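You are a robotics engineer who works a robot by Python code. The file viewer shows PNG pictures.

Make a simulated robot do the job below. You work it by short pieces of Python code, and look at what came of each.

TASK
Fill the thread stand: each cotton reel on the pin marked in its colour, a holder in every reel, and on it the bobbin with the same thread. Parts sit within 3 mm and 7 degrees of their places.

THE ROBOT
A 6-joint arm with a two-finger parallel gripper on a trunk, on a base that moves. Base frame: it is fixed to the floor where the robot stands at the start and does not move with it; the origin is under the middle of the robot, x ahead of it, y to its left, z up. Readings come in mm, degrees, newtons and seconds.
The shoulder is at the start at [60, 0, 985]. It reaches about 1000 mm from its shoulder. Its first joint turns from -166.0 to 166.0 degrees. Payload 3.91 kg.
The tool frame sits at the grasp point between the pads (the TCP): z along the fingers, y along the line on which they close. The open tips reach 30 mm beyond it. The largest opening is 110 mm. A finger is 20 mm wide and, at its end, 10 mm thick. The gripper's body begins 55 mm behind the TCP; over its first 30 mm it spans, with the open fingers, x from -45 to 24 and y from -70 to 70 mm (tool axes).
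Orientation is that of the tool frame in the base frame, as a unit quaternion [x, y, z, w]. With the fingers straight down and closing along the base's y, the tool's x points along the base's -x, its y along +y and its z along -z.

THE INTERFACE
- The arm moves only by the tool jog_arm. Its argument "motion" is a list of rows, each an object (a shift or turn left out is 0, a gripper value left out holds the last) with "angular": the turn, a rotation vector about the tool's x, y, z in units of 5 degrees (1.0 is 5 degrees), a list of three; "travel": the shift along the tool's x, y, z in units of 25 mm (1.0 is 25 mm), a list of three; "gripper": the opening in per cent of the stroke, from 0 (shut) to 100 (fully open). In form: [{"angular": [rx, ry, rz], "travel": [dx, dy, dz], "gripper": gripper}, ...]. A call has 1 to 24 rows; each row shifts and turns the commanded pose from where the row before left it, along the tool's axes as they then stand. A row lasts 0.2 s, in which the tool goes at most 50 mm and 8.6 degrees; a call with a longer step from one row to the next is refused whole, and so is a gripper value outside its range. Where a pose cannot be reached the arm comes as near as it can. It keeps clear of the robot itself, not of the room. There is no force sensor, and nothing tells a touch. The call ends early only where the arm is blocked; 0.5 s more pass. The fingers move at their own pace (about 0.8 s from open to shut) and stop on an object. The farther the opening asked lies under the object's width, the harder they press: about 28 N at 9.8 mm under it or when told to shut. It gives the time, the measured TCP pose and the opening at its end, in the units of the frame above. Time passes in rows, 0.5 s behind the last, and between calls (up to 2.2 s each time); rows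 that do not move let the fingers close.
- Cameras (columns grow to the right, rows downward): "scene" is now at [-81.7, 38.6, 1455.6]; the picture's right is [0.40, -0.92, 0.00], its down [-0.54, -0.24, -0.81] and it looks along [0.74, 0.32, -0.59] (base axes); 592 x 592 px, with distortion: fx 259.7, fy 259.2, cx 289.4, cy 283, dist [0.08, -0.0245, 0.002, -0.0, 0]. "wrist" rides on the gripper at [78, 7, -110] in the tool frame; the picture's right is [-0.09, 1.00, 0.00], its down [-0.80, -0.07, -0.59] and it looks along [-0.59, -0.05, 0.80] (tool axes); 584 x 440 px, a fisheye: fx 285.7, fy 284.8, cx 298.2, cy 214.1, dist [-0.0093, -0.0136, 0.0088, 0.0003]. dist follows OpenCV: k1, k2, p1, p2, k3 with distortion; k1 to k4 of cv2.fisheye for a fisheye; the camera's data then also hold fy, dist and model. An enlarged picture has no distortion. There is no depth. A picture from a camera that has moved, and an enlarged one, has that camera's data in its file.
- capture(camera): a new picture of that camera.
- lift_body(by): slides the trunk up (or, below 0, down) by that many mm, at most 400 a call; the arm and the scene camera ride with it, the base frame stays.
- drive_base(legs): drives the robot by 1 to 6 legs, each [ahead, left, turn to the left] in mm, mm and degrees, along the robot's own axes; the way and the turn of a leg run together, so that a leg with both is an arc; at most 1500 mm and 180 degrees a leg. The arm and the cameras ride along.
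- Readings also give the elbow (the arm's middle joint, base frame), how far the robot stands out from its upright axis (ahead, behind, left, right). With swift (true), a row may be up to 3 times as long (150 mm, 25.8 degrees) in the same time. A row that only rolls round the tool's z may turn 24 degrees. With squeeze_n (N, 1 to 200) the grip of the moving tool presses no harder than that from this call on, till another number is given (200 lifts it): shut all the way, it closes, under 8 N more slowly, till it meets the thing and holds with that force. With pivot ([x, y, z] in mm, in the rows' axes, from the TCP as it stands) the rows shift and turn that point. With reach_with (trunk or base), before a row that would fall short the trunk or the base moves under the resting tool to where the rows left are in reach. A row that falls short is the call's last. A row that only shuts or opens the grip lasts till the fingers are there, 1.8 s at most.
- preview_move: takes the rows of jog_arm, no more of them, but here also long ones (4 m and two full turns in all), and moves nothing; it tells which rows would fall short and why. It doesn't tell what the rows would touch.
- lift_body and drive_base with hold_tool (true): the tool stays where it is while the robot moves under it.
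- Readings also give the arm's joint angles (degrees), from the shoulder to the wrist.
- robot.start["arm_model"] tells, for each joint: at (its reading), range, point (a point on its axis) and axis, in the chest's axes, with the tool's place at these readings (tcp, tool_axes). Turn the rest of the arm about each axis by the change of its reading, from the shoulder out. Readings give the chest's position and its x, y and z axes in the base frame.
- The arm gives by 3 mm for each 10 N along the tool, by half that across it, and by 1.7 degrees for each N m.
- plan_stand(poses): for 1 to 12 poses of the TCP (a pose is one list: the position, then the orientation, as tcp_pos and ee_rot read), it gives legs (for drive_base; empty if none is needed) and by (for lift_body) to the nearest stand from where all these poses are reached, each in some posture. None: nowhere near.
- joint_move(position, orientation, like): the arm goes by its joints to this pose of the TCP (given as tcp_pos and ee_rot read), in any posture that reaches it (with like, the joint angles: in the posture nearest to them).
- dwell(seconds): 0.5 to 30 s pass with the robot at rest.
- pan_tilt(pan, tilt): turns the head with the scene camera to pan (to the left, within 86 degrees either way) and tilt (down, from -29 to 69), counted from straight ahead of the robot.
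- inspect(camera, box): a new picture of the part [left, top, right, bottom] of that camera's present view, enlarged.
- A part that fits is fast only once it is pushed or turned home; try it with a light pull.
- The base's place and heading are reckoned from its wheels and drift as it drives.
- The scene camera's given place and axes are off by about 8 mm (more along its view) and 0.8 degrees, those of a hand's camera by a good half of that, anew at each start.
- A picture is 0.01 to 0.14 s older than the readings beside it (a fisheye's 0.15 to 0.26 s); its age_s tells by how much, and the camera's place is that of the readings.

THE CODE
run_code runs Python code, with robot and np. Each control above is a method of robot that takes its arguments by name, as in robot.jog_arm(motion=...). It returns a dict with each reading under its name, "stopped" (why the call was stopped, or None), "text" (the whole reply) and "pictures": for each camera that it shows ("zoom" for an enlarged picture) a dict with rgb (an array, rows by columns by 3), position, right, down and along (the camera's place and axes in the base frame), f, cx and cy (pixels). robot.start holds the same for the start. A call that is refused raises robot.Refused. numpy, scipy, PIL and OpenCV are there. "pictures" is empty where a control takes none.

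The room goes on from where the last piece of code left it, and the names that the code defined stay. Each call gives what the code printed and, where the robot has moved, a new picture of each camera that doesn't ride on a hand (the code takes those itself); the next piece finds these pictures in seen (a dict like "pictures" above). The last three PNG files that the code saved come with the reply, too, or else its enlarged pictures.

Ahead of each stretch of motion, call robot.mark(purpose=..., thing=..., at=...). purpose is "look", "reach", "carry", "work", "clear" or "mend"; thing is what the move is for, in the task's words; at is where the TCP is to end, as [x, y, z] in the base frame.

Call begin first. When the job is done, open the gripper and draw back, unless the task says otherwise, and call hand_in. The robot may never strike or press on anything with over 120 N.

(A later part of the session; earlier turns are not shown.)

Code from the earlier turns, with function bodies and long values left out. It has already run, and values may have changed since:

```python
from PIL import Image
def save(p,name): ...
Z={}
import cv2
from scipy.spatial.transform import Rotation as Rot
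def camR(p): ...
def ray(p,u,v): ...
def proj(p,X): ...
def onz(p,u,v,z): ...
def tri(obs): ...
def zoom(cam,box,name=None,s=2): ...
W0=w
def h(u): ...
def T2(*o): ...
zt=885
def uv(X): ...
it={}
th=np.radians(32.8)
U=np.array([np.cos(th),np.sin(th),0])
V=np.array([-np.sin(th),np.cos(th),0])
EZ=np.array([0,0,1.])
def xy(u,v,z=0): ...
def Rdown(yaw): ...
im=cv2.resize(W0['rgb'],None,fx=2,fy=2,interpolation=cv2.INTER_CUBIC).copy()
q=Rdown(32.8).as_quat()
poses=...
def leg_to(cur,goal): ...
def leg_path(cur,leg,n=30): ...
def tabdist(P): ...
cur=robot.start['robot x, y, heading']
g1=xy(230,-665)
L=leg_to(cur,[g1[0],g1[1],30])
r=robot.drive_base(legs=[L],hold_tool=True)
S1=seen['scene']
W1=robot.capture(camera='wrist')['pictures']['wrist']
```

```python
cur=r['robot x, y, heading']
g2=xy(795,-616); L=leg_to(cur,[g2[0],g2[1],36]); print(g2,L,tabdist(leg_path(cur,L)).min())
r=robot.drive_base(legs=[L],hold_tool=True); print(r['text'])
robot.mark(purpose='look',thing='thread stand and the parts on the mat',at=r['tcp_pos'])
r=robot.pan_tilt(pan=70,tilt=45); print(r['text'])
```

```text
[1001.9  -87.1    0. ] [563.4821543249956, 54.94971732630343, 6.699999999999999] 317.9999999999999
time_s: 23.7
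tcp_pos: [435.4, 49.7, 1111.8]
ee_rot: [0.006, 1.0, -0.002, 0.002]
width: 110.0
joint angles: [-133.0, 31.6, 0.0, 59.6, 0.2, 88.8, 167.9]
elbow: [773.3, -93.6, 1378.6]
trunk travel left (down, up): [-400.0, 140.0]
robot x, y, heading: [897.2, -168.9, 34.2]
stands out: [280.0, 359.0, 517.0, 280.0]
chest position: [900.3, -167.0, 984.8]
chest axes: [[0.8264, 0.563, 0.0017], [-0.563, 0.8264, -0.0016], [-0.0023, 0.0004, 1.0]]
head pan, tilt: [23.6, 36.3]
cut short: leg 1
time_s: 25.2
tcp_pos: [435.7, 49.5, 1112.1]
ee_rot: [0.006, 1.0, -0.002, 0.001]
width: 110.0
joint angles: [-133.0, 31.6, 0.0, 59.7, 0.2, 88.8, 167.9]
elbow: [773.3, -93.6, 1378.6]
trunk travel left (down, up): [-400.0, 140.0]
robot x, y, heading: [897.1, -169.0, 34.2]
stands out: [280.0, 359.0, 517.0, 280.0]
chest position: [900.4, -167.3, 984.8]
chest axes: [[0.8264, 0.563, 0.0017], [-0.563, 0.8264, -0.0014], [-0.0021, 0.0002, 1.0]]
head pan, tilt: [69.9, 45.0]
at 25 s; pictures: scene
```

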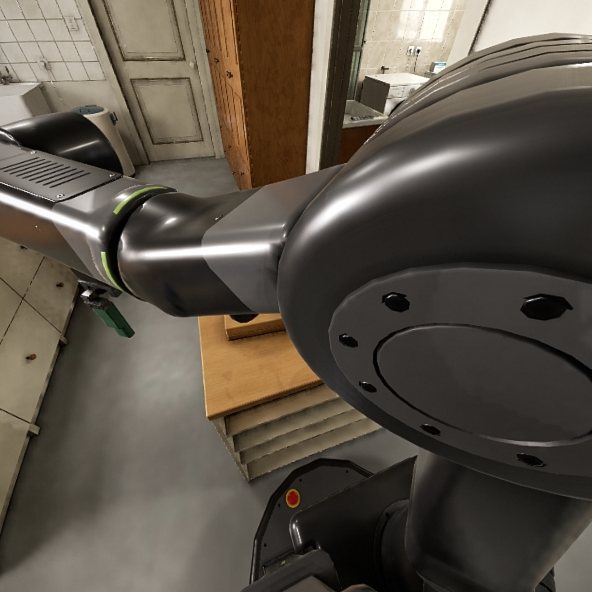

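```python
cur=r['robot x, y, heading']
L=leg_to(cur,[g2[0],g2[1],cur[2]]); print(g2,L,tabdist(leg_path(cur,L)).min())
robot.mark(purpose='reach',thing='cotton reels on the mat',at=[540,131,1112])
r=robot.drive_base(legs=[L]); print(r['text'])
W2=robot.capture(camera='wrist')['pictures']['wrist']
Image.fromarray(W2['rgb']).resize((1168,880),Image.LANCZOS).save('a.png')
```

```text
[1001.9  -87.1    0. ] [132.7305703093068, 8.781915986979147, 0.0] 318.0
time_s: 26.6
tcp_pos: [539.0, 129.9, 1113.8]
ee_rot: [0.005, 1.0, -0.001, 0.002]
width: 110.0
joint angles: [-133.1, 31.7, 0.0, 59.6, 0.2, 88.8, 168.0]
elbow: [878.4, -10.3, 1375.7]
trunk travel left (down, up): [-400.0, 140.0]
robot x, y, heading: [1006.9, -81.6, 34.4]
stands out: [280.0, 361.0, 516.0, 280.0]
chest position: [1004.1, -84.2, 985.0]
chest axes: [[0.8256, 0.5642, 0.0024], [-0.5642, 0.8256, -0.0013], [-0.0027, -0.0003, 1.0]]
head pan, tilt: [69.9, 45.0]
at 27 s; pictures: scene, a.png
```

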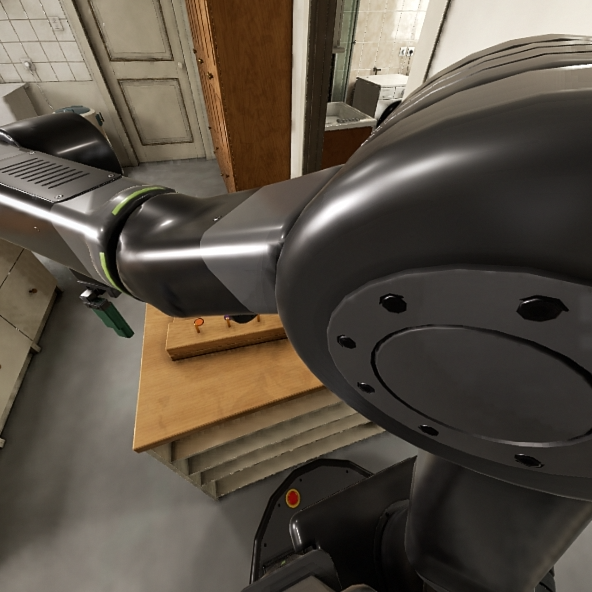

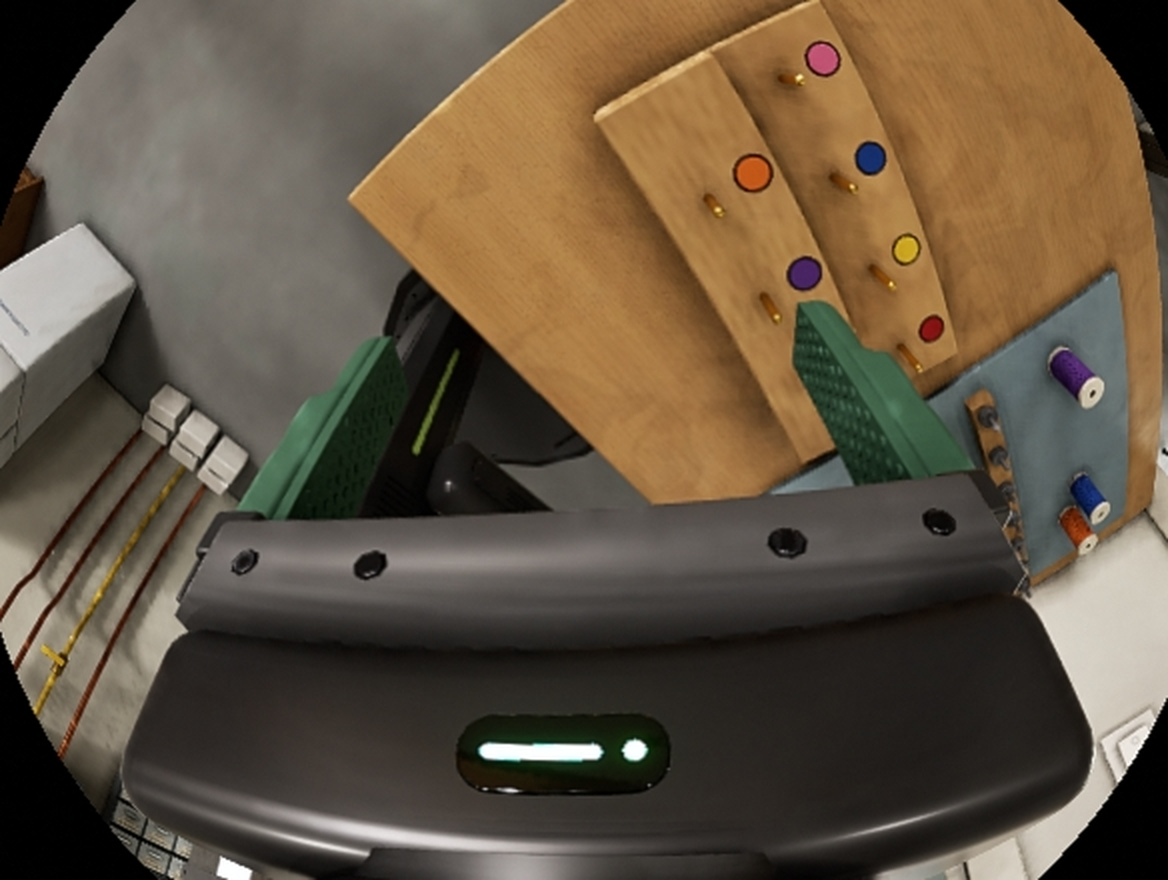

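```python
import time
from scipy.optimize import least_squares
from scipy.ndimage import map_coordinates, gaussian_filter
VIEWS=[]
def mosaic(r,boxes=None):
    """all of the useful wrist view, enlarged six times"""
    w=robot.capture(camera='wrist')['pictures']['wrist']
    v=dict(w=w,tcp=np.array(r['tcp_pos']),q=np.array(r['ee_rot']),width=r['width'],tiles=[],id=len(VIEWS))
    VIEWS.append(v); return v
def shot(v,X,size=97):
    u=proj(v['w'],X)[0]; l=int(np.clip(round(u[0]-size/2),0,584-size)); t=int(np.clip(round(u[1]-size/2),0,440-size))
    z=robot.inspect(camera='wrist',box=[l,t,l+size,t+size])['pictures']['zoom']; z['box']=(l,t,size); v['tiles'].append(z); return z
t0=time.time()
v=mosaic(r)
pix=dict(pink=(822,59),blue=(870,158),yel=(906,249),red=(931,328),ora=(753,173),pur=(804,273))
for k,(a,b) in pix.items():
    X=onz(v['w'],a/2,b/2,935 if k in('ora','pur') else 905); print(k,X,uv(X)); z=shot(v,X-V*15+[0,0,10])
print(time.time()-t0)
def sheet(ims,name,cols=3):
    hh=max(i.shape[0] for i in ims); ww=max(i.shape[1] for i in ims); rows=(len(ims)+cols-1)//cols
    o=np.zeros((rows*hh,min(cols,len(ims))*ww,3),np.uint8)
    for i,m in enumerate(ims): o[i//cols*hh:i//cols*hh+m.shape[0],i%cols*ww:i%cols*ww+m.shape[1]]=m
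    Image.fromarray(o).save(name)
sheet([z['rgb'] for z in v['tiles']],'a.png')
for W,tp,q in [(W0,robot.start['tcp_pos'],robot.start['ee_rot']),(v['w'],r['tcp_pos'],r['ee_rot'])]:
    R=Rot.from_quat(q); print(R.inv().apply(W['position']-tp), np.round(R.inv().as_matrix()@camR(W),4).tolist())
```

```text
pink [457.2 261.1 905. ] [525.8 -28.2 905. ]
blue [515.1 292.  905. ] [591.2 -33.6 905. ]
yel [573.3 323.1 905. ] [656.9 -39.  905. ]
red [631.4 353.7 905. ] [722.4 -44.8 905. ]
ora [519.7 211.4 935. ] [ 551.4 -103.8  935. ]
pur [577.2 241.6 935. ] [ 616.1 -109.6  935. ]
8.835792064666748
[  78.3    7.1 -112.5] [[-0.0877, -0.7996, -0.5941], [0.9961, -0.0704, -0.0524], [0.0, -0.5965, 0.8027]]
[  78.4    7.2 -109.4] [[-0.0888, -0.8017, -0.5911], [0.996, -0.071, -0.0534], [0.0008, -0.5934, 0.8049]]
at 27 s; pictures: a.png
```

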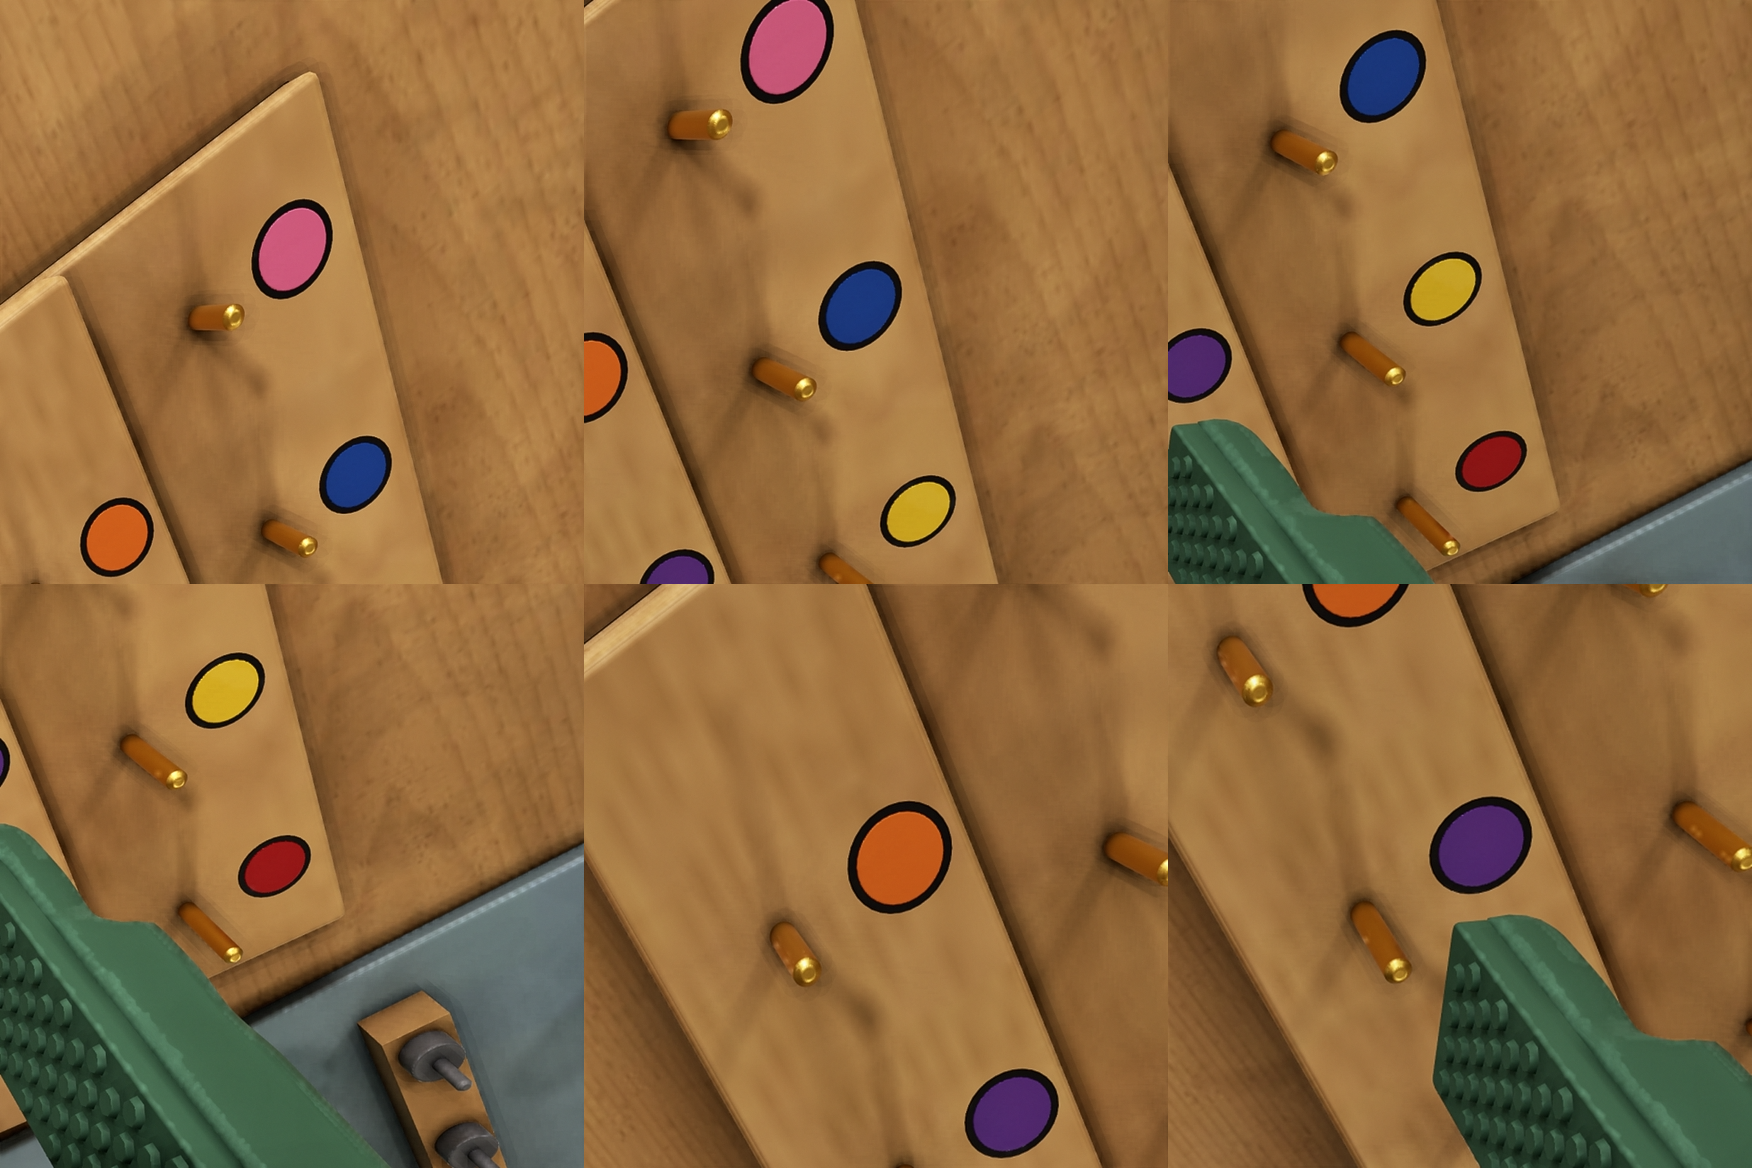

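```python
from scipy.spatial.transform import Slerp
CMD=dict(p=np.array(r['tcp_pos'],float),R=Rot.from_quat(r['ee_rot']),g=100.)
LOG=[]
def smooth_path(P,rad):
    P=[np.array(p,float) for p in P]; out=[P[0]]
    for i in range(1,len(P)-1):
        a,b,c=P[i-1],P[i],P[i+1]; la=np.linalg.norm(b-a); lc=np.linalg.norm(c-b)
        ri=rad[i-1] if hasattr(rad,'__len__') else rad
        da=min(ri,la*(0.5 if i>1 else 1)); dc=min(ri,lc*(0.5 if i<len(P)-2 else 1))
        s=b+(a-b)/la*da; e=b+(c-b)/lc*dc
        for t in np.linspace(0,1,15): out.append((1-t)**2*s+2*t*(1-t)*b+t*t*e)
    out.append(P[-1]); return np.array(out)
def plan(way,R=None,mm=None,vmax=200,acc=450,rad=30,gwin=(0,0.8),rwin=(0,1),nmin=1):
    P=smooth_path([CMD['p']]+list(way),rad); s=np.r_[0,np.cumsum(np.linalg.norm(np.diff(P,axis=0),axis=1))]; Ls=max(s[-1],1e-6)
    R=CMD['R'] if R is None else R; ang=np.degrees((CMD['R'].inv()*R).magnitude())
    vp=min(vmax,np.sqrt(Ls*acc)); T=Ls/vp+vp/acc
    n=max(nmin,int(np.ceil(T/0.2)),int(np.ceil(ang*1.5/8.0/(rwin[1]-rwin[0]))))
    ta=vp/acc; tt=np.arange(1,n+1)/n*T
    ss=np.where(tt<ta,0.5*acc*tt**2,np.where(tt>T-ta,Ls-0.5*acc*(T-tt)**2,0.5*acc*ta**2+vp*(tt-ta)))
    pts=np.stack([np.interp(ss,s,P[:,i]) for i in range(3)],1); pts[-1]=P[-1]
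    f=np.arange(1,n+1)/n; fr=np.clip((f-rwin[0])/(rwin[1]-rwin[0]),0,1); fr=fr*fr*(3-2*fr)
    Rs=Slerp([0,1],Rot.concatenate([CMD['R'],R]))(fr)
    g1=CMD['g'] if mm is None else mm/110*100
    gs=[g1 if fi>gwin[0] else CMD['g'] for fi in f]
    return [(pts[i],Rs[i],gs[i]) for i in range(n)]
def to_rows(seq):
    p,R=CMD['p'],CMD['R']; rows=[]
    for q,Q,g in seq:
        rows.append(dict(travel=[float(x) for x in R.inv().apply(q-p)/25],angular=[float(x) for x in np.degrees((R.inv()*Q).as_rotvec())/5],gripper=float(np.clip(g,0,100)))); p,R=q,Q
    return rows
def run(seq,**kw):
    global r
    assert len(seq)<=24,len(seq)
    r=robot.jog_arm(motion=to_rows(seq),**kw)
    CMD.update(p=np.array(seq[-1][0]),R=seq[-1][1],g=seq[-1][2])
    e=np.array(r['tcp_pos'])-CMD['p']; eR=np.degrees((Rot.from_quat(r['ee_rot'])*CMD['R'].inv()).as_rotvec())
    LOG.append(dict(r={k:v for k,v in r.items() if k!='pictures'},cmd=dict(CMD)))
    extra=[l for l in r['text'].split('\n') if l.split(':')[0] not in('time_s','tcp_pos','ee_rot','width','joint angles','elbow','trunk travel left (down, up)','robot x, y, heading','stands out','chest position','chest axes','head pan, tilt')]
    print('t',r['time_s'],'rows',len(seq),'uvz',uv(np.array(r['tcp_pos'])),'err',np.round(uv(e),2).tolist(),'rot',np.round(uv(eR),2).tolist(),'w',r['width'],'stop',r['stopped'],extra)
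    return r
def go(way,sq=None,**kw):
    return run(plan(way,**kw),**({} if sq is None else dict(squeeze_n=sq)))
RD=Rdown(32.8)
seq=plan([xy(625,-100,1065)],R=RD)
print(robot.preview_move(motion=to_rows(seq))['text'])
robot.mark(purpose='reach',thing='green cotton reel (measuring the pins on the way)',at=[float(x) for x in xy(625,-100,1065)])
r=run(seq); print(r['text'], r['pictures'].keys())
v=mosaic(r); v['cmd']=dict(CMD)
Image.fromarray(v['w']['rgb']).resize((1168,880),Image.LANCZOS).save('a.png')
R=Rot.from_quat(r['ee_rot']); print(R.inv().apply(v['w']['position']-r['tcp_pos']), np.round(R.inv().as_matrix()@camR(v['w']),4).tolist())
```

```text
every row is in reach
t 29.2 rows 7 uvz [ 628.  -100.8 1064.6] err [3.04, -0.78, -0.4] rot [-0.11, 0.03, 0.08] w 110.0 stop None ["joints allow a turn about the tool's z of: [50.0, -290.0]"]
time_s: 29.2
tcp_pos: [582.5, 255.5, 1064.6]
ee_rot: [-0.283, 0.959, -0.001, 0.0]
width: 110.0
joint angles: [-119.4, 35.3, 0.0, 61.8, 0.1, 82.9, 121.0]
elbow: [872.4, 42.9, 1365.9]
joints allow a turn about the tool's z of: [50.0, -290.0]
trunk travel left (down, up): [-400.0, 140.0]
robot x, y, heading: [1007.1, -81.4, 34.4]
stands out: [280.0, 280.0, 591.0, 280.0]
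chest position: [1004.8, -83.2, 984.7]
chest axes: [[0.8257, 0.5642, 0.0014], [-0.5642, 0.8257, -0.0017], [-0.0021, 0.0006, 1.0]]
head pan, tilt: [69.9, 45.0] dict_keys([])
[  79.4    7.1 -110.9] [[-0.0891, -0.8006, -0.5924], [0.996, -0.0702, -0.0551], [0.0025, -0.595, 0.8038]]
at 29 s; pictures: scene, a.png
```

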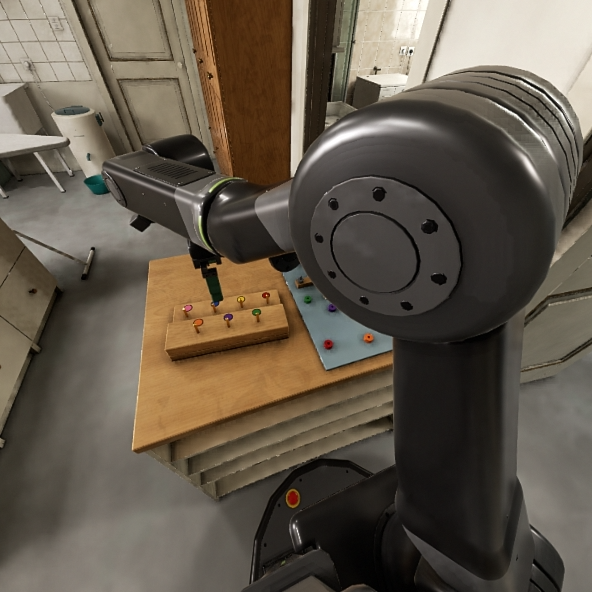

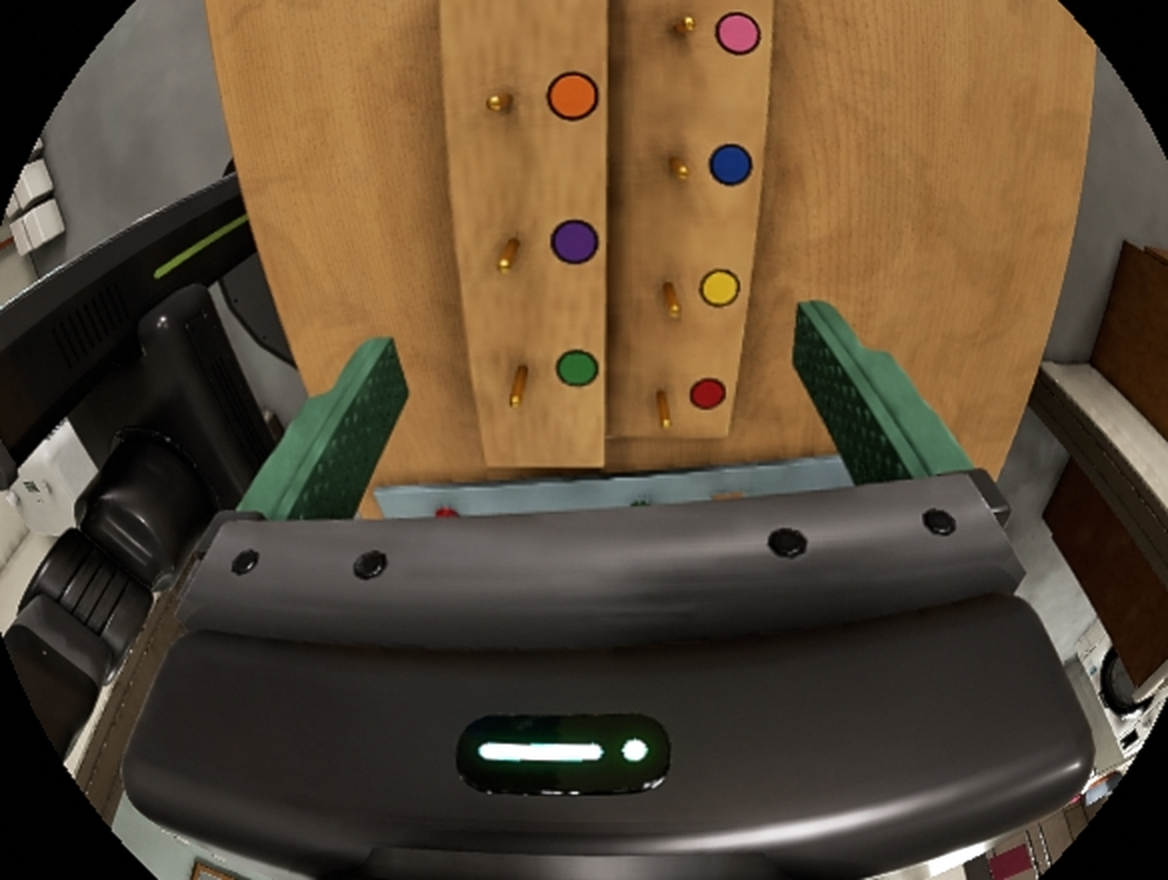

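```python
for i in range(2):
    c=robot.capture(camera='wrist'); print(c['text'], {k:x for k,x in c.items() if k not in('pictures','text')}); print(c['pictures']['wrist']['position'].tolist(),c['pictures']['wrist']['along'].tolist(),c['pictures']['wrist']['age_s'])
print(v['w']['position'].tolist(),v['w']['along'].tolist())
print([ (z['position'].tolist()) for z in VIEWS[0]['tiles']], VIEWS[0]['w']['position'])
print(np.abs(c['pictures']['wrist']['rgb'].astype(float)-v['w']['rgb']).mean())
fl,st=cv2.calcOpticalFlowPyrLK(cv2.cvtColor(v['w']['rgb'],7),cv2.cvtColor(c['pictures']['wrist']['rgb'],7),np.float32([[287,48],[288,121],[288,184],[365,82]]),None)[:2]; print(np.round(fl,2).tolist())
```

```text
taken {'stopped': None, 'taken': ''}
[511.9, 218.6, 1175.5] [0.5279, 0.2738, -0.804] 0.197
taken {'stopped': None, 'taken': ''}
[511.9, 218.6, 1175.5] [0.5279, 0.2738, -0.804] 0.197
[511.9, 218.6, 1175.5] [0.5279, 0.2738, -0.804]
[[460.2, 138.1, 1222.9], [460.2, 138.1, 1222.9], [460.2, 138.1, 1222.9], [460.2, 138.1, 1222.9], [460.2, 138.1, 1222.9], [460.2, 138.1, 1222.9]] [ 460.2  138.1 1222.9]
3.5009184308841843
[[287.0, 48.0], [287.9700012207031, 120.9800033569336], [288.0, 183.99000549316406], [365.0, 82.0]]
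at 29 s; pictures: none, as the robot has not moved
```

```python
COL=['pink','blue','yel','red','ora','pur','green']
M={}
pix=dict(pink=(738,33),blue=(731,164),yel=(719,287),red=(707,393),ora=(573,95),pur=(574,241),green=(576,368))
for k,(a,b) in pix.items():
    X=onz(v['w'],a/2,b/2,935 if k in('ora','pur','green') else 905); M[k]=X; print(k,X,uv(X)); z=shot(v,X-V*17+[0,0,10])
sheet([z['rgb'] for z in v['tiles']],'a.png',4)
SV=[]
def sshot(X,size=98):
    s=robot.capture(camera='scene')['pictures']['scene']
    u=proj(s,X)[0]; l=int(np.clip(round(u[0]-size/2),0,592-size)); t=int(np.clip(round(u[1]-size/2),0,592-size))
    z=robot.inspect(camera='scene',box=[l,t,l+size,t+size])['pictures']['zoom']; return z
v['scene']=[sshot(M['ora']),sshot(M['green'])]
sheet([cv2.resize(z['rgb'],None,fx=1.5,fy=1.5,interpolation=cv2.INTER_CUBIC) for z in v['scene']],'b.png')
```

```text
pink [464.8 263.9 905. ] [533.7 -29.9 905. ]
blue [522.2 294.4 905. ] [598.4 -35.5 905. ]
yel [580.  324.2 905. ] [663.1 -41.7 905. ]
red [637.8 354.8 905. ] [728.3 -47.3 905. ]
ora [527.2 214.9 935. ] [ 559.5 -105.   935. ]
pur [584.6 244.6 935. ] [ 623.9 -111.   935. ]
green [642.1 274.7 935. ] [ 688.5 -116.9  935. ]
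at 29 s; pictures: b.png
```

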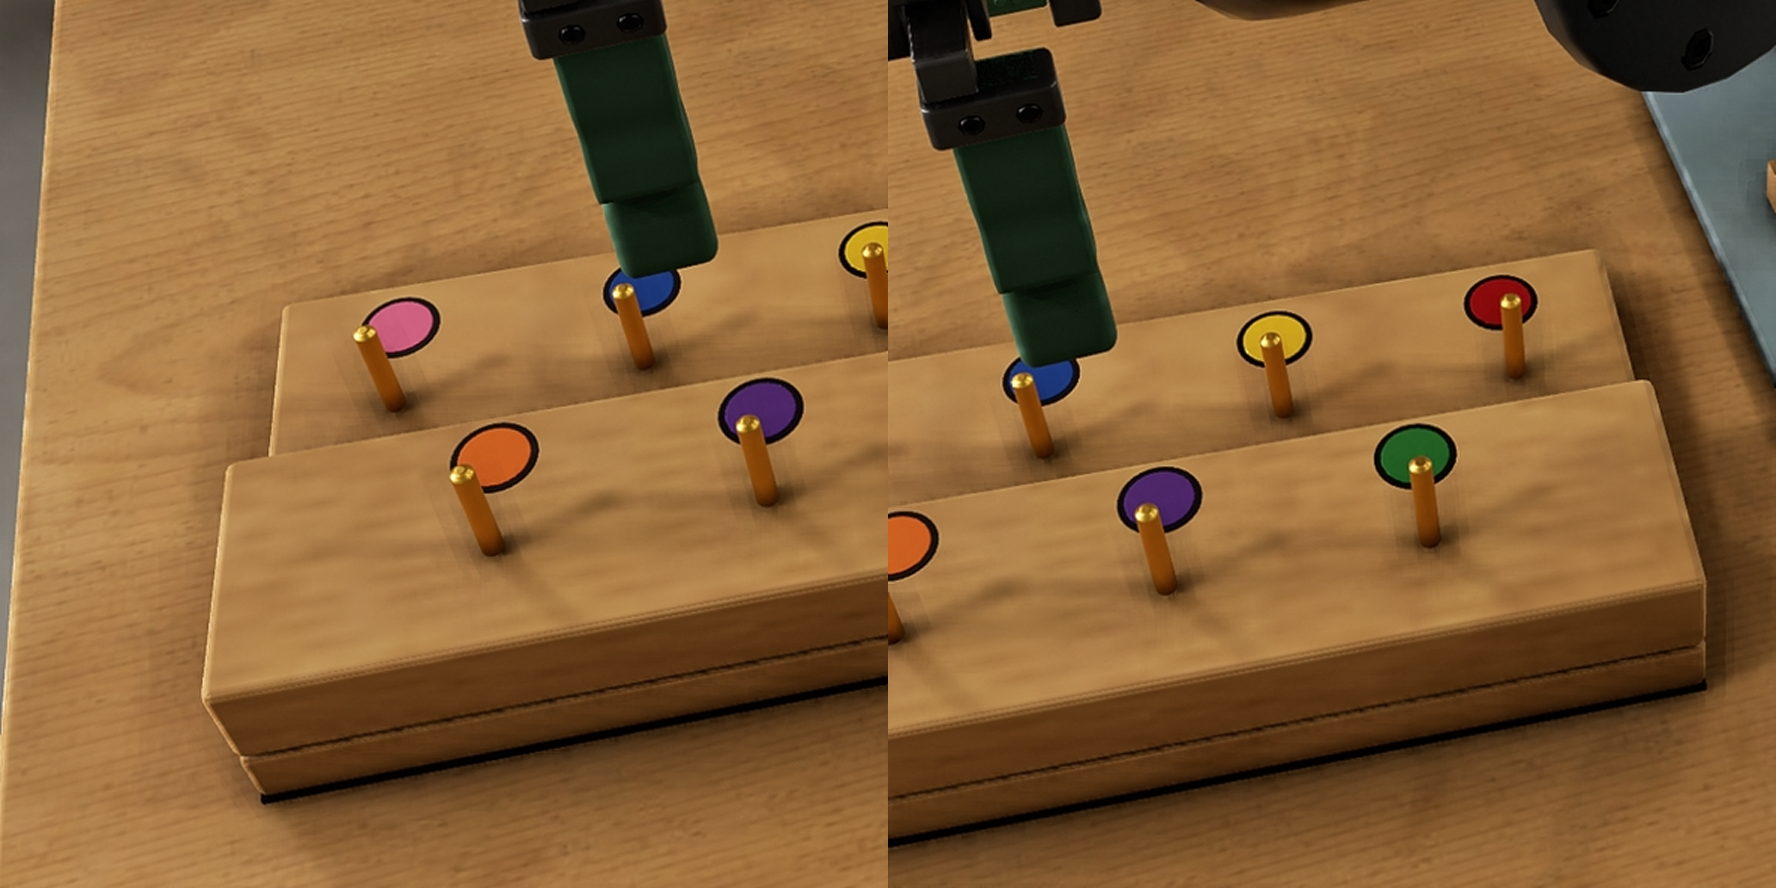

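```python
def best_tile(v,X,key='tiles'):
    b=None
    for z in v[key]:
        u=proj(z,X)[0]; H,W=z['rgb'].shape[:2]; m=min(u[0],u[1],W-u[0],H-u[1])
        if b is None or m>b[0]: b=(m,z)
    return b[1],b[0]
def samp(z,P,sig=0.8):
    key=('g',sig)
    if key not in z: z[key]=np.stack([gaussian_filter(z['rgb'][...,c].astype(np.float32),sig) for c in range(3)],-1)
    sh=P.shape[:-1]; u=proj(z,P.reshape(-1,3))
    return np.stack([map_coordinates(z[key][...,c],[u[:,1],u[:,0]],order=1,mode='nearest') for c in range(3)],-1).reshape(*sh,3)
def rect(z,X,half=20,res=0.1):
    g=np.arange(-half,half,res)+res/2; a,b=np.meshgrid(g,g)
    return samp(z,X+a[...,None]*V+b[...,None]*U,0.3).astype(np.uint8)   # right=+v, down=+u
def circfit(pts,c0,r0,fixr=False,fs=0.08):
    f=lambda p:np.hypot(pts[:,0]-p[0],pts[:,1]-p[1])-(r0 if fixr else p[2])
    s=least_squares(f,[c0[0],c0[1],r0],loss='cauchy',f_scale=fs*3); s=least_squares(f,s.x,loss='cauchy',f_scale=fs)
    return s.x,f(s.x)
def fit_circle(z,X,r0,pol=0,win=1.5,ang=None,chan=None,iters=3,fixr=False):
    """edge circle in the level plane through X; pol +1: brighter outside, -1: darker outside, 0: any colour change. ang: degrees from the direction toward the camera"""
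    X=np.array(X,float); d=z['position']-X; a0=np.arctan2(d[1],d[0])
    A=a0+np.radians(np.linspace(0,360,120,endpoint=False) if ang is None else np.linspace(ang[0],ang[1],90))
    D=np.stack([np.cos(A),np.sin(A),0*A],1); rr0=r0
    for itn in range(iters):
        w=win if itn==0 else min(win,max(0.5,win/2**itn))
        rs=np.arange(max(0.2,r0-w),r0+w,0.02); S=samp(z,X+D[:,None,:]*rs[None,:,None])
        S=gaussian_filter(S,(0,3,0)); G=np.gradient(S,axis=1)
        g=np.linalg.norm(G,axis=2) if pol==0 else pol*(G@np.array(chan if chan is not None else [.33,.34,.33]))
        i=g.argmax(1); gm=g.max(1); ok=(i>1)&(i<len(rs)-2)&(gm>0.25*np.median(gm))
        pts=(X+D*rs[i][:,None])[ok]
        p,res=circfit(pts,X,rr0 if fixr else r0,fixr); X[:2]=p[:2]; r0=rr0 if fixr else p[2]
    return X,r0,float(np.median(abs(res))),float((abs(res)<0.15).sum()/len(A))
def find_mark(z,X):
    im=rect(z,X,25,0.2).astype(float); g=np.arange(-12,12.01,0.2); a,b=np.meshgrid(g,g); rr=np.hypot(a,b)
    T=((rr>8.3)&(rr<9.7))*-1.0+((rr>10.3)&(rr<11.7))*0.8
    c=cv2.matchTemplate(im.mean(2).astype(np.float32),T.astype(np.float32),cv2.TM_CCORR); y,x=np.unravel_index(c.argmax(),c.shape)
    return X+V*((x+60.5)*0.2-25)+U*((y+60.5)*0.2-25)
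OBS={}  # (view id, landmark) -> unit ray in camera axes
def add_obs(v,name,X,sig=0.1):
    d=(X-v['w']['position'])@camR(v['w']); OBS[(v['id'],name)]=(d/np.linalg.norm(d),sig)
def tri_obs(name):
    A=np.zeros((3,3));b=np.zeros(3);L=[]
    for (i,n),(d,s) in OBS.items():
        if n==name:
            w=VIEWS[i]['w']; d=camR(w)@d; d/=np.linalg.norm(d); Mx=np.eye(3)-np.outer(d,d);A+=Mx;b+=Mx@w['position'];L.append((w['position'],d))
    X=np.linalg.solve(A,b); return X,[round(float(np.linalg.norm(np.cross(X-p,d))),2) for p,d in L]
pix0=dict(pink=(822,59),blue=(870,158),yel=(906,249),red=(931,328),ora=(753,173),pur=(804,273))
ims=[]
for vv,px in [(VIEWS[0],pix0),(VIEWS[1],pix)]:
    for k,(a,b) in px.items():
        X=onz(vv['w'],a/2,b/2,915 if k in('ora','pur','green') else 885); z,m=best_tile(vv,X)
        X=find_mark(z,X); X,rr,e,q=fit_circle(z,X,10.3,pol=1,win=1.2); print(vv['id'],k,np.round(uv(X),2).tolist(),round(rr,2),round(e,3),q); add_obs(vv,'m'+k,X); ims.append(rect(z,X-V*15,30,0.2))
for k in pix0: X,e=tri_obs('m'+k); print(k,uv(X),e)
sheet(ims,'a.png',5)
```

```text
0 pink [529.91, -20.99, 885.0] 11.43 0.025 0.9833333333333333
0 blue [599.9, -26.93, 885.0] 11.47 0.032 1.0
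0 yel [669.71, -32.97, 885.0] 11.47 0.041 0.9916666666666667
0 red [739.88, -39.01, 885.0] 11.49 0.043 0.95
0 ora [557.96, -101.74, 915.0] 11.46 0.022 1.0
0 pur [627.77, -107.84, 915.0] 11.47 0.023 1.0
1 pink [532.69, -25.18, 885.0] 11.46 0.02 1.0
1 blue [602.61, -31.21, 885.0] 11.47 0.021 1.0
1 yel [672.64, -37.18, 885.0] 11.49 0.023 1.0
1 red [742.51, -43.31, 885.0] 11.49 0.021 1.0
1 ora [560.9, -106.06, 915.0] 11.47 0.02 1.0
1 pur [630.89, -112.05, 915.0] 11.5 0.019 1.0
1 green [700.82, -118.2, 915.0] 11.5 0.02 1.0
pink [531.6 -21.8 880.3] [2.38, 2.38]
blue [602.3 -28.1 881.3] [2.48, 2.48]
yel [672.2 -34.6 883.1] [2.53, 2.53]
red [736.9 -42.5 890.9] [2.43, 2.43]
ora [ 559.7 -103.9  913.8] [2.58, 2.58]
pur [ 629.  -109.9  915.9] [2.53, 2.53]
at 29 s; pictures: a.png
```

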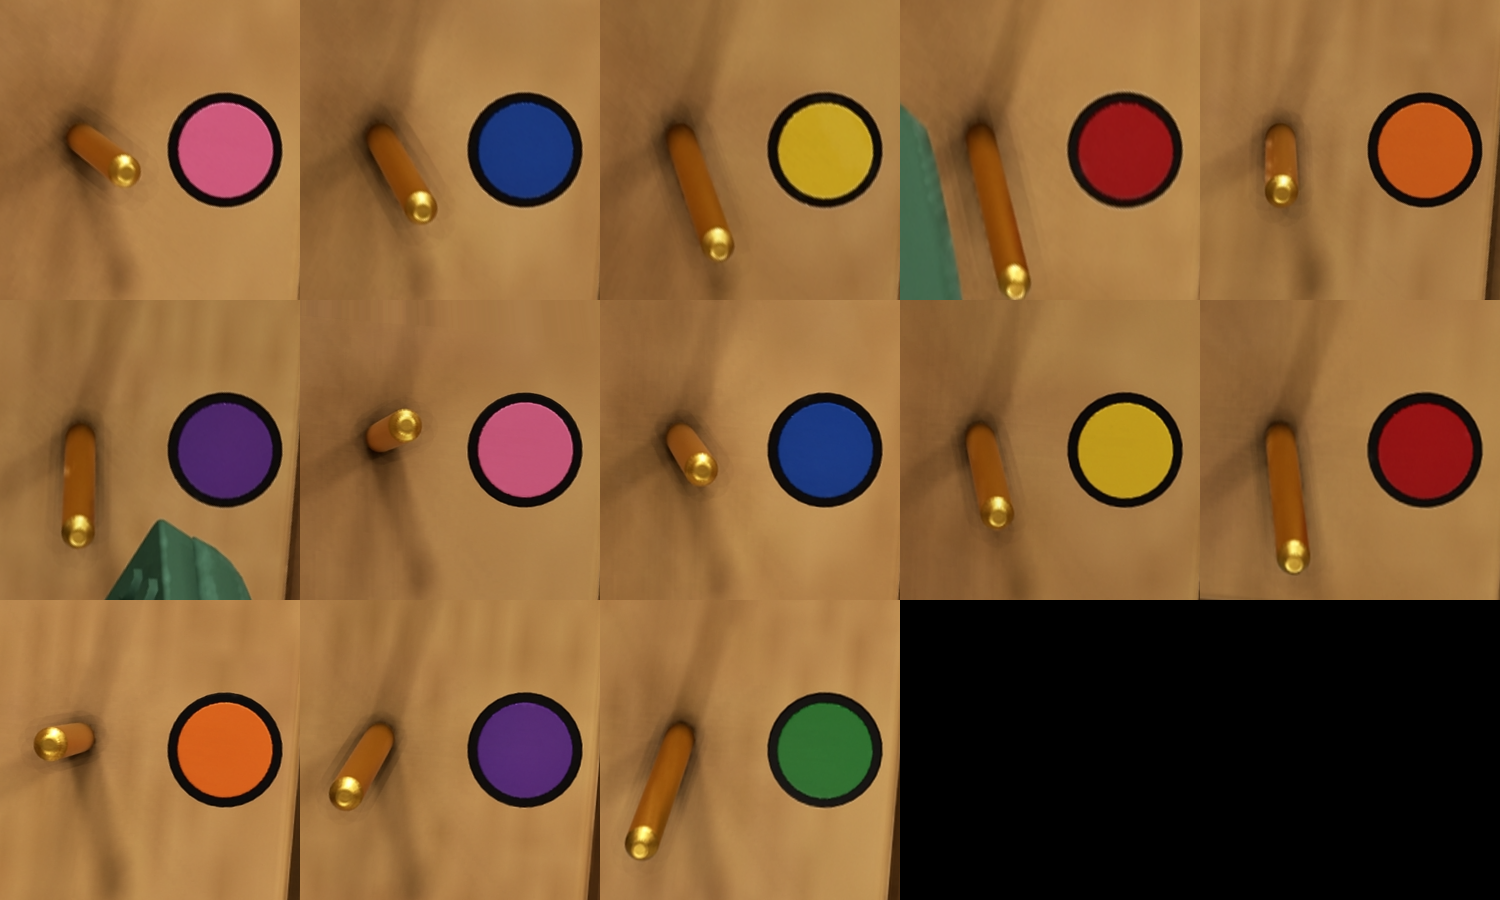

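```python
robot.mark(purpose='reach',thing='green cotton reel (measuring the mat on the way)',at=[float(x) for x in xy(770,-95,1060)])
r=go([xy(770,-95,1060)])
v=mosaic(r); v['cmd']=dict(CMD)
Image.fromarray(v['w']['rgb']).resize((1168,880),Image.LANCZOS).save('a.png')
R=Rot.from_quat(r['ee_rot']); print(R.inv().apply(v['w']['position']-r['tcp_pos']), np.round(R.inv().as_matrix()@camR(v['w']),4).tolist()); print(r['text'])
```

```text
t 30.7 rows 6 uvz [ 773.   -96.2 1058. ] err [3.04, -1.2, -2.0] rot [-0.11, 0.03, 0.08] w 110.0 stop None ["joints allow a turn about the tool's z of: [60.0, -270.0]"]
[  79.7    6.6 -111.2] [[-0.0893, -0.8011, -0.5918], [0.996, -0.0719, -0.0531], [0.0, -0.5942, 0.8043]]
time_s: 30.7
tcp_pos: [701.9, 337.9, 1058.0]
ee_rot: [-0.283, 0.959, -0.001, 0.0]
width: 110.0
joint angles: [-105.1, 30.5, 0.0, 70.2, 0.2, 79.3, 106.7]
elbow: [925.5, 66.7, 1378.8]
joints allow a turn about the tool's z of: [60.0, -270.0]
trunk travel left (down, up): [-400.0, 140.0]
robot x, y, heading: [1007.1, -81.4, 34.4]
stands out: [280.0, 280.0, 591.0, 280.0]
chest position: [1005.3, -82.9, 984.7]
chest axes: [[0.8256, 0.5642, 0.0008], [-0.5642, 0.8256, -0.0017], [-0.0016, 0.0009, 1.0]]
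head pan, tilt: [69.9, 45.0]
at 31 s; pictures: scene, a.png
```

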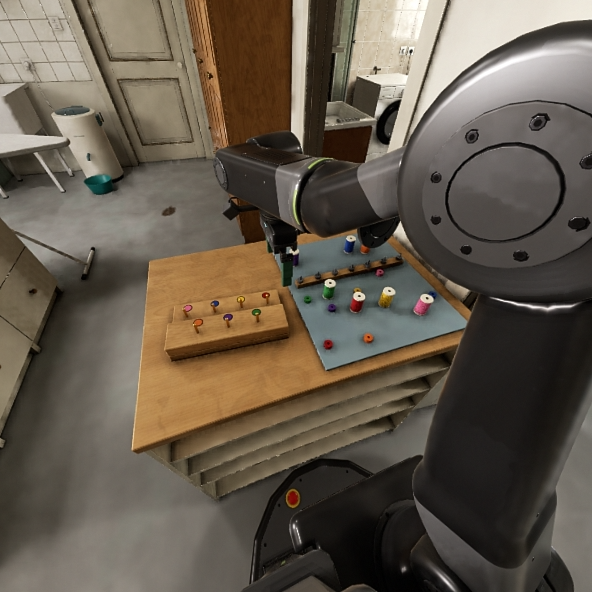

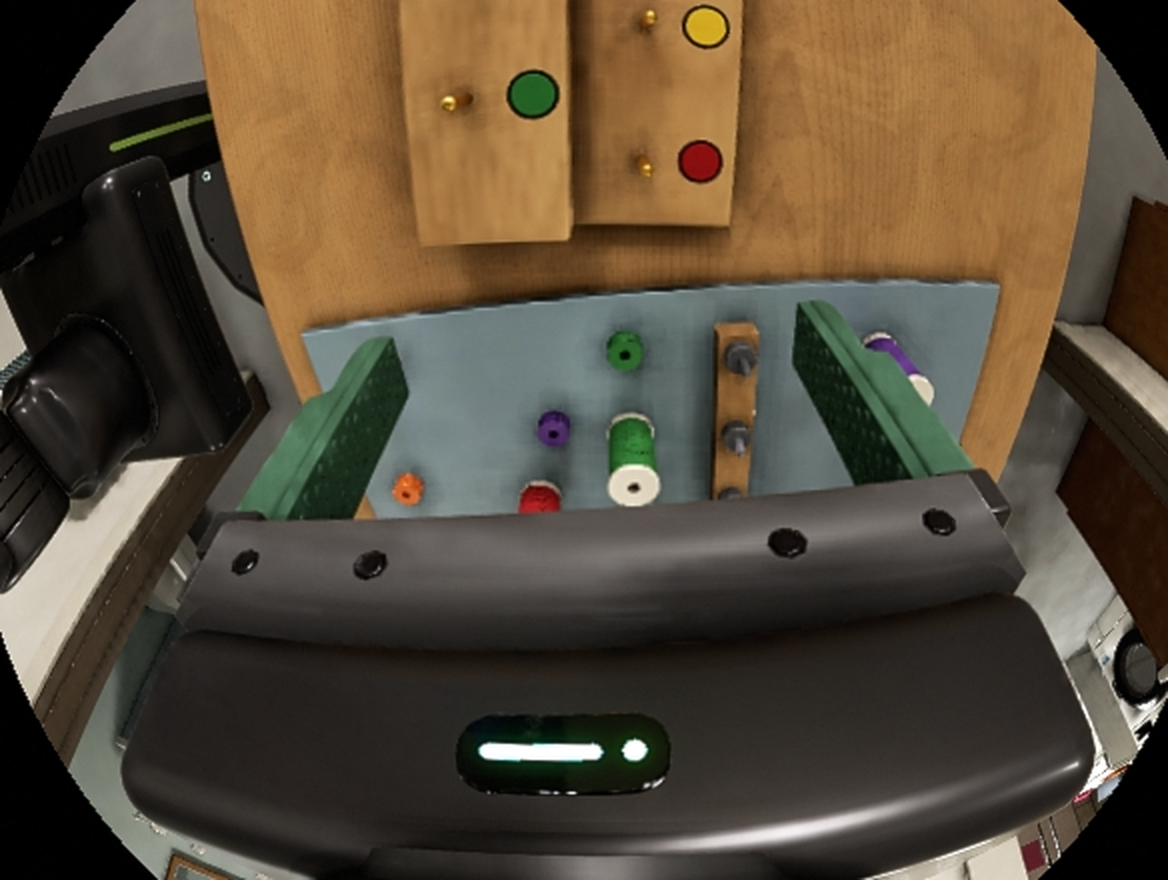

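```python
LM={}
for k in COL:
    d,_=OBS[(1,'m'+k)]; w=VIEWS[1]['w']; d=camR(w)@d; zz=915 if k in('ora','pur','green') else 885; LM['m'+k]=w['position']+d*(zz-w['position'][2])/d[2]
for k in ['yel','red','green']:
    z=shot(v,LM['m'+k]-V*17+[0,0,10]); X=find_mark(z,LM['m'+k]); X,rr,e,q=fit_circle(z,X,11.3,pol=1,win=1.2); print(k,np.round(uv(X),2).tolist(),round(rr,2),round(e,3),q); add_obs(v,'m'+k,X)
for (a,b) in [(632,460),(625,350),(738,390),(553,428),(408,488),(375,370),(815,335)]:
    shot(v,onz(v['w'],a/2,b/2,900))
sheet([z['rgb'] for z in v['tiles'][3:6]]+[z['rgb'] for z in v['tiles'][7:]],'a.png',3)
S2=robot.capture(camera='scene')['pictures']['scene']
v['scene']=[zoom('scene',b) for b in ([160,270,258,368],[215,260,313,358],[285,262,383,360],[350,250,448,348],[280,215,378,313],[330,215,428,313])]
sheet([z['rgb'] for z in v['scene']],'b.png',3)
```

```text
yel [675.61, -37.14, 885.0] 10.3 0.121 0.375
red [744.04, -43.08, 885.0] 11.45 0.022 1.0
green [702.32, -117.75, 915.0] 11.42 0.018 1.0
at 31 s; pictures: a.png, b.png
```

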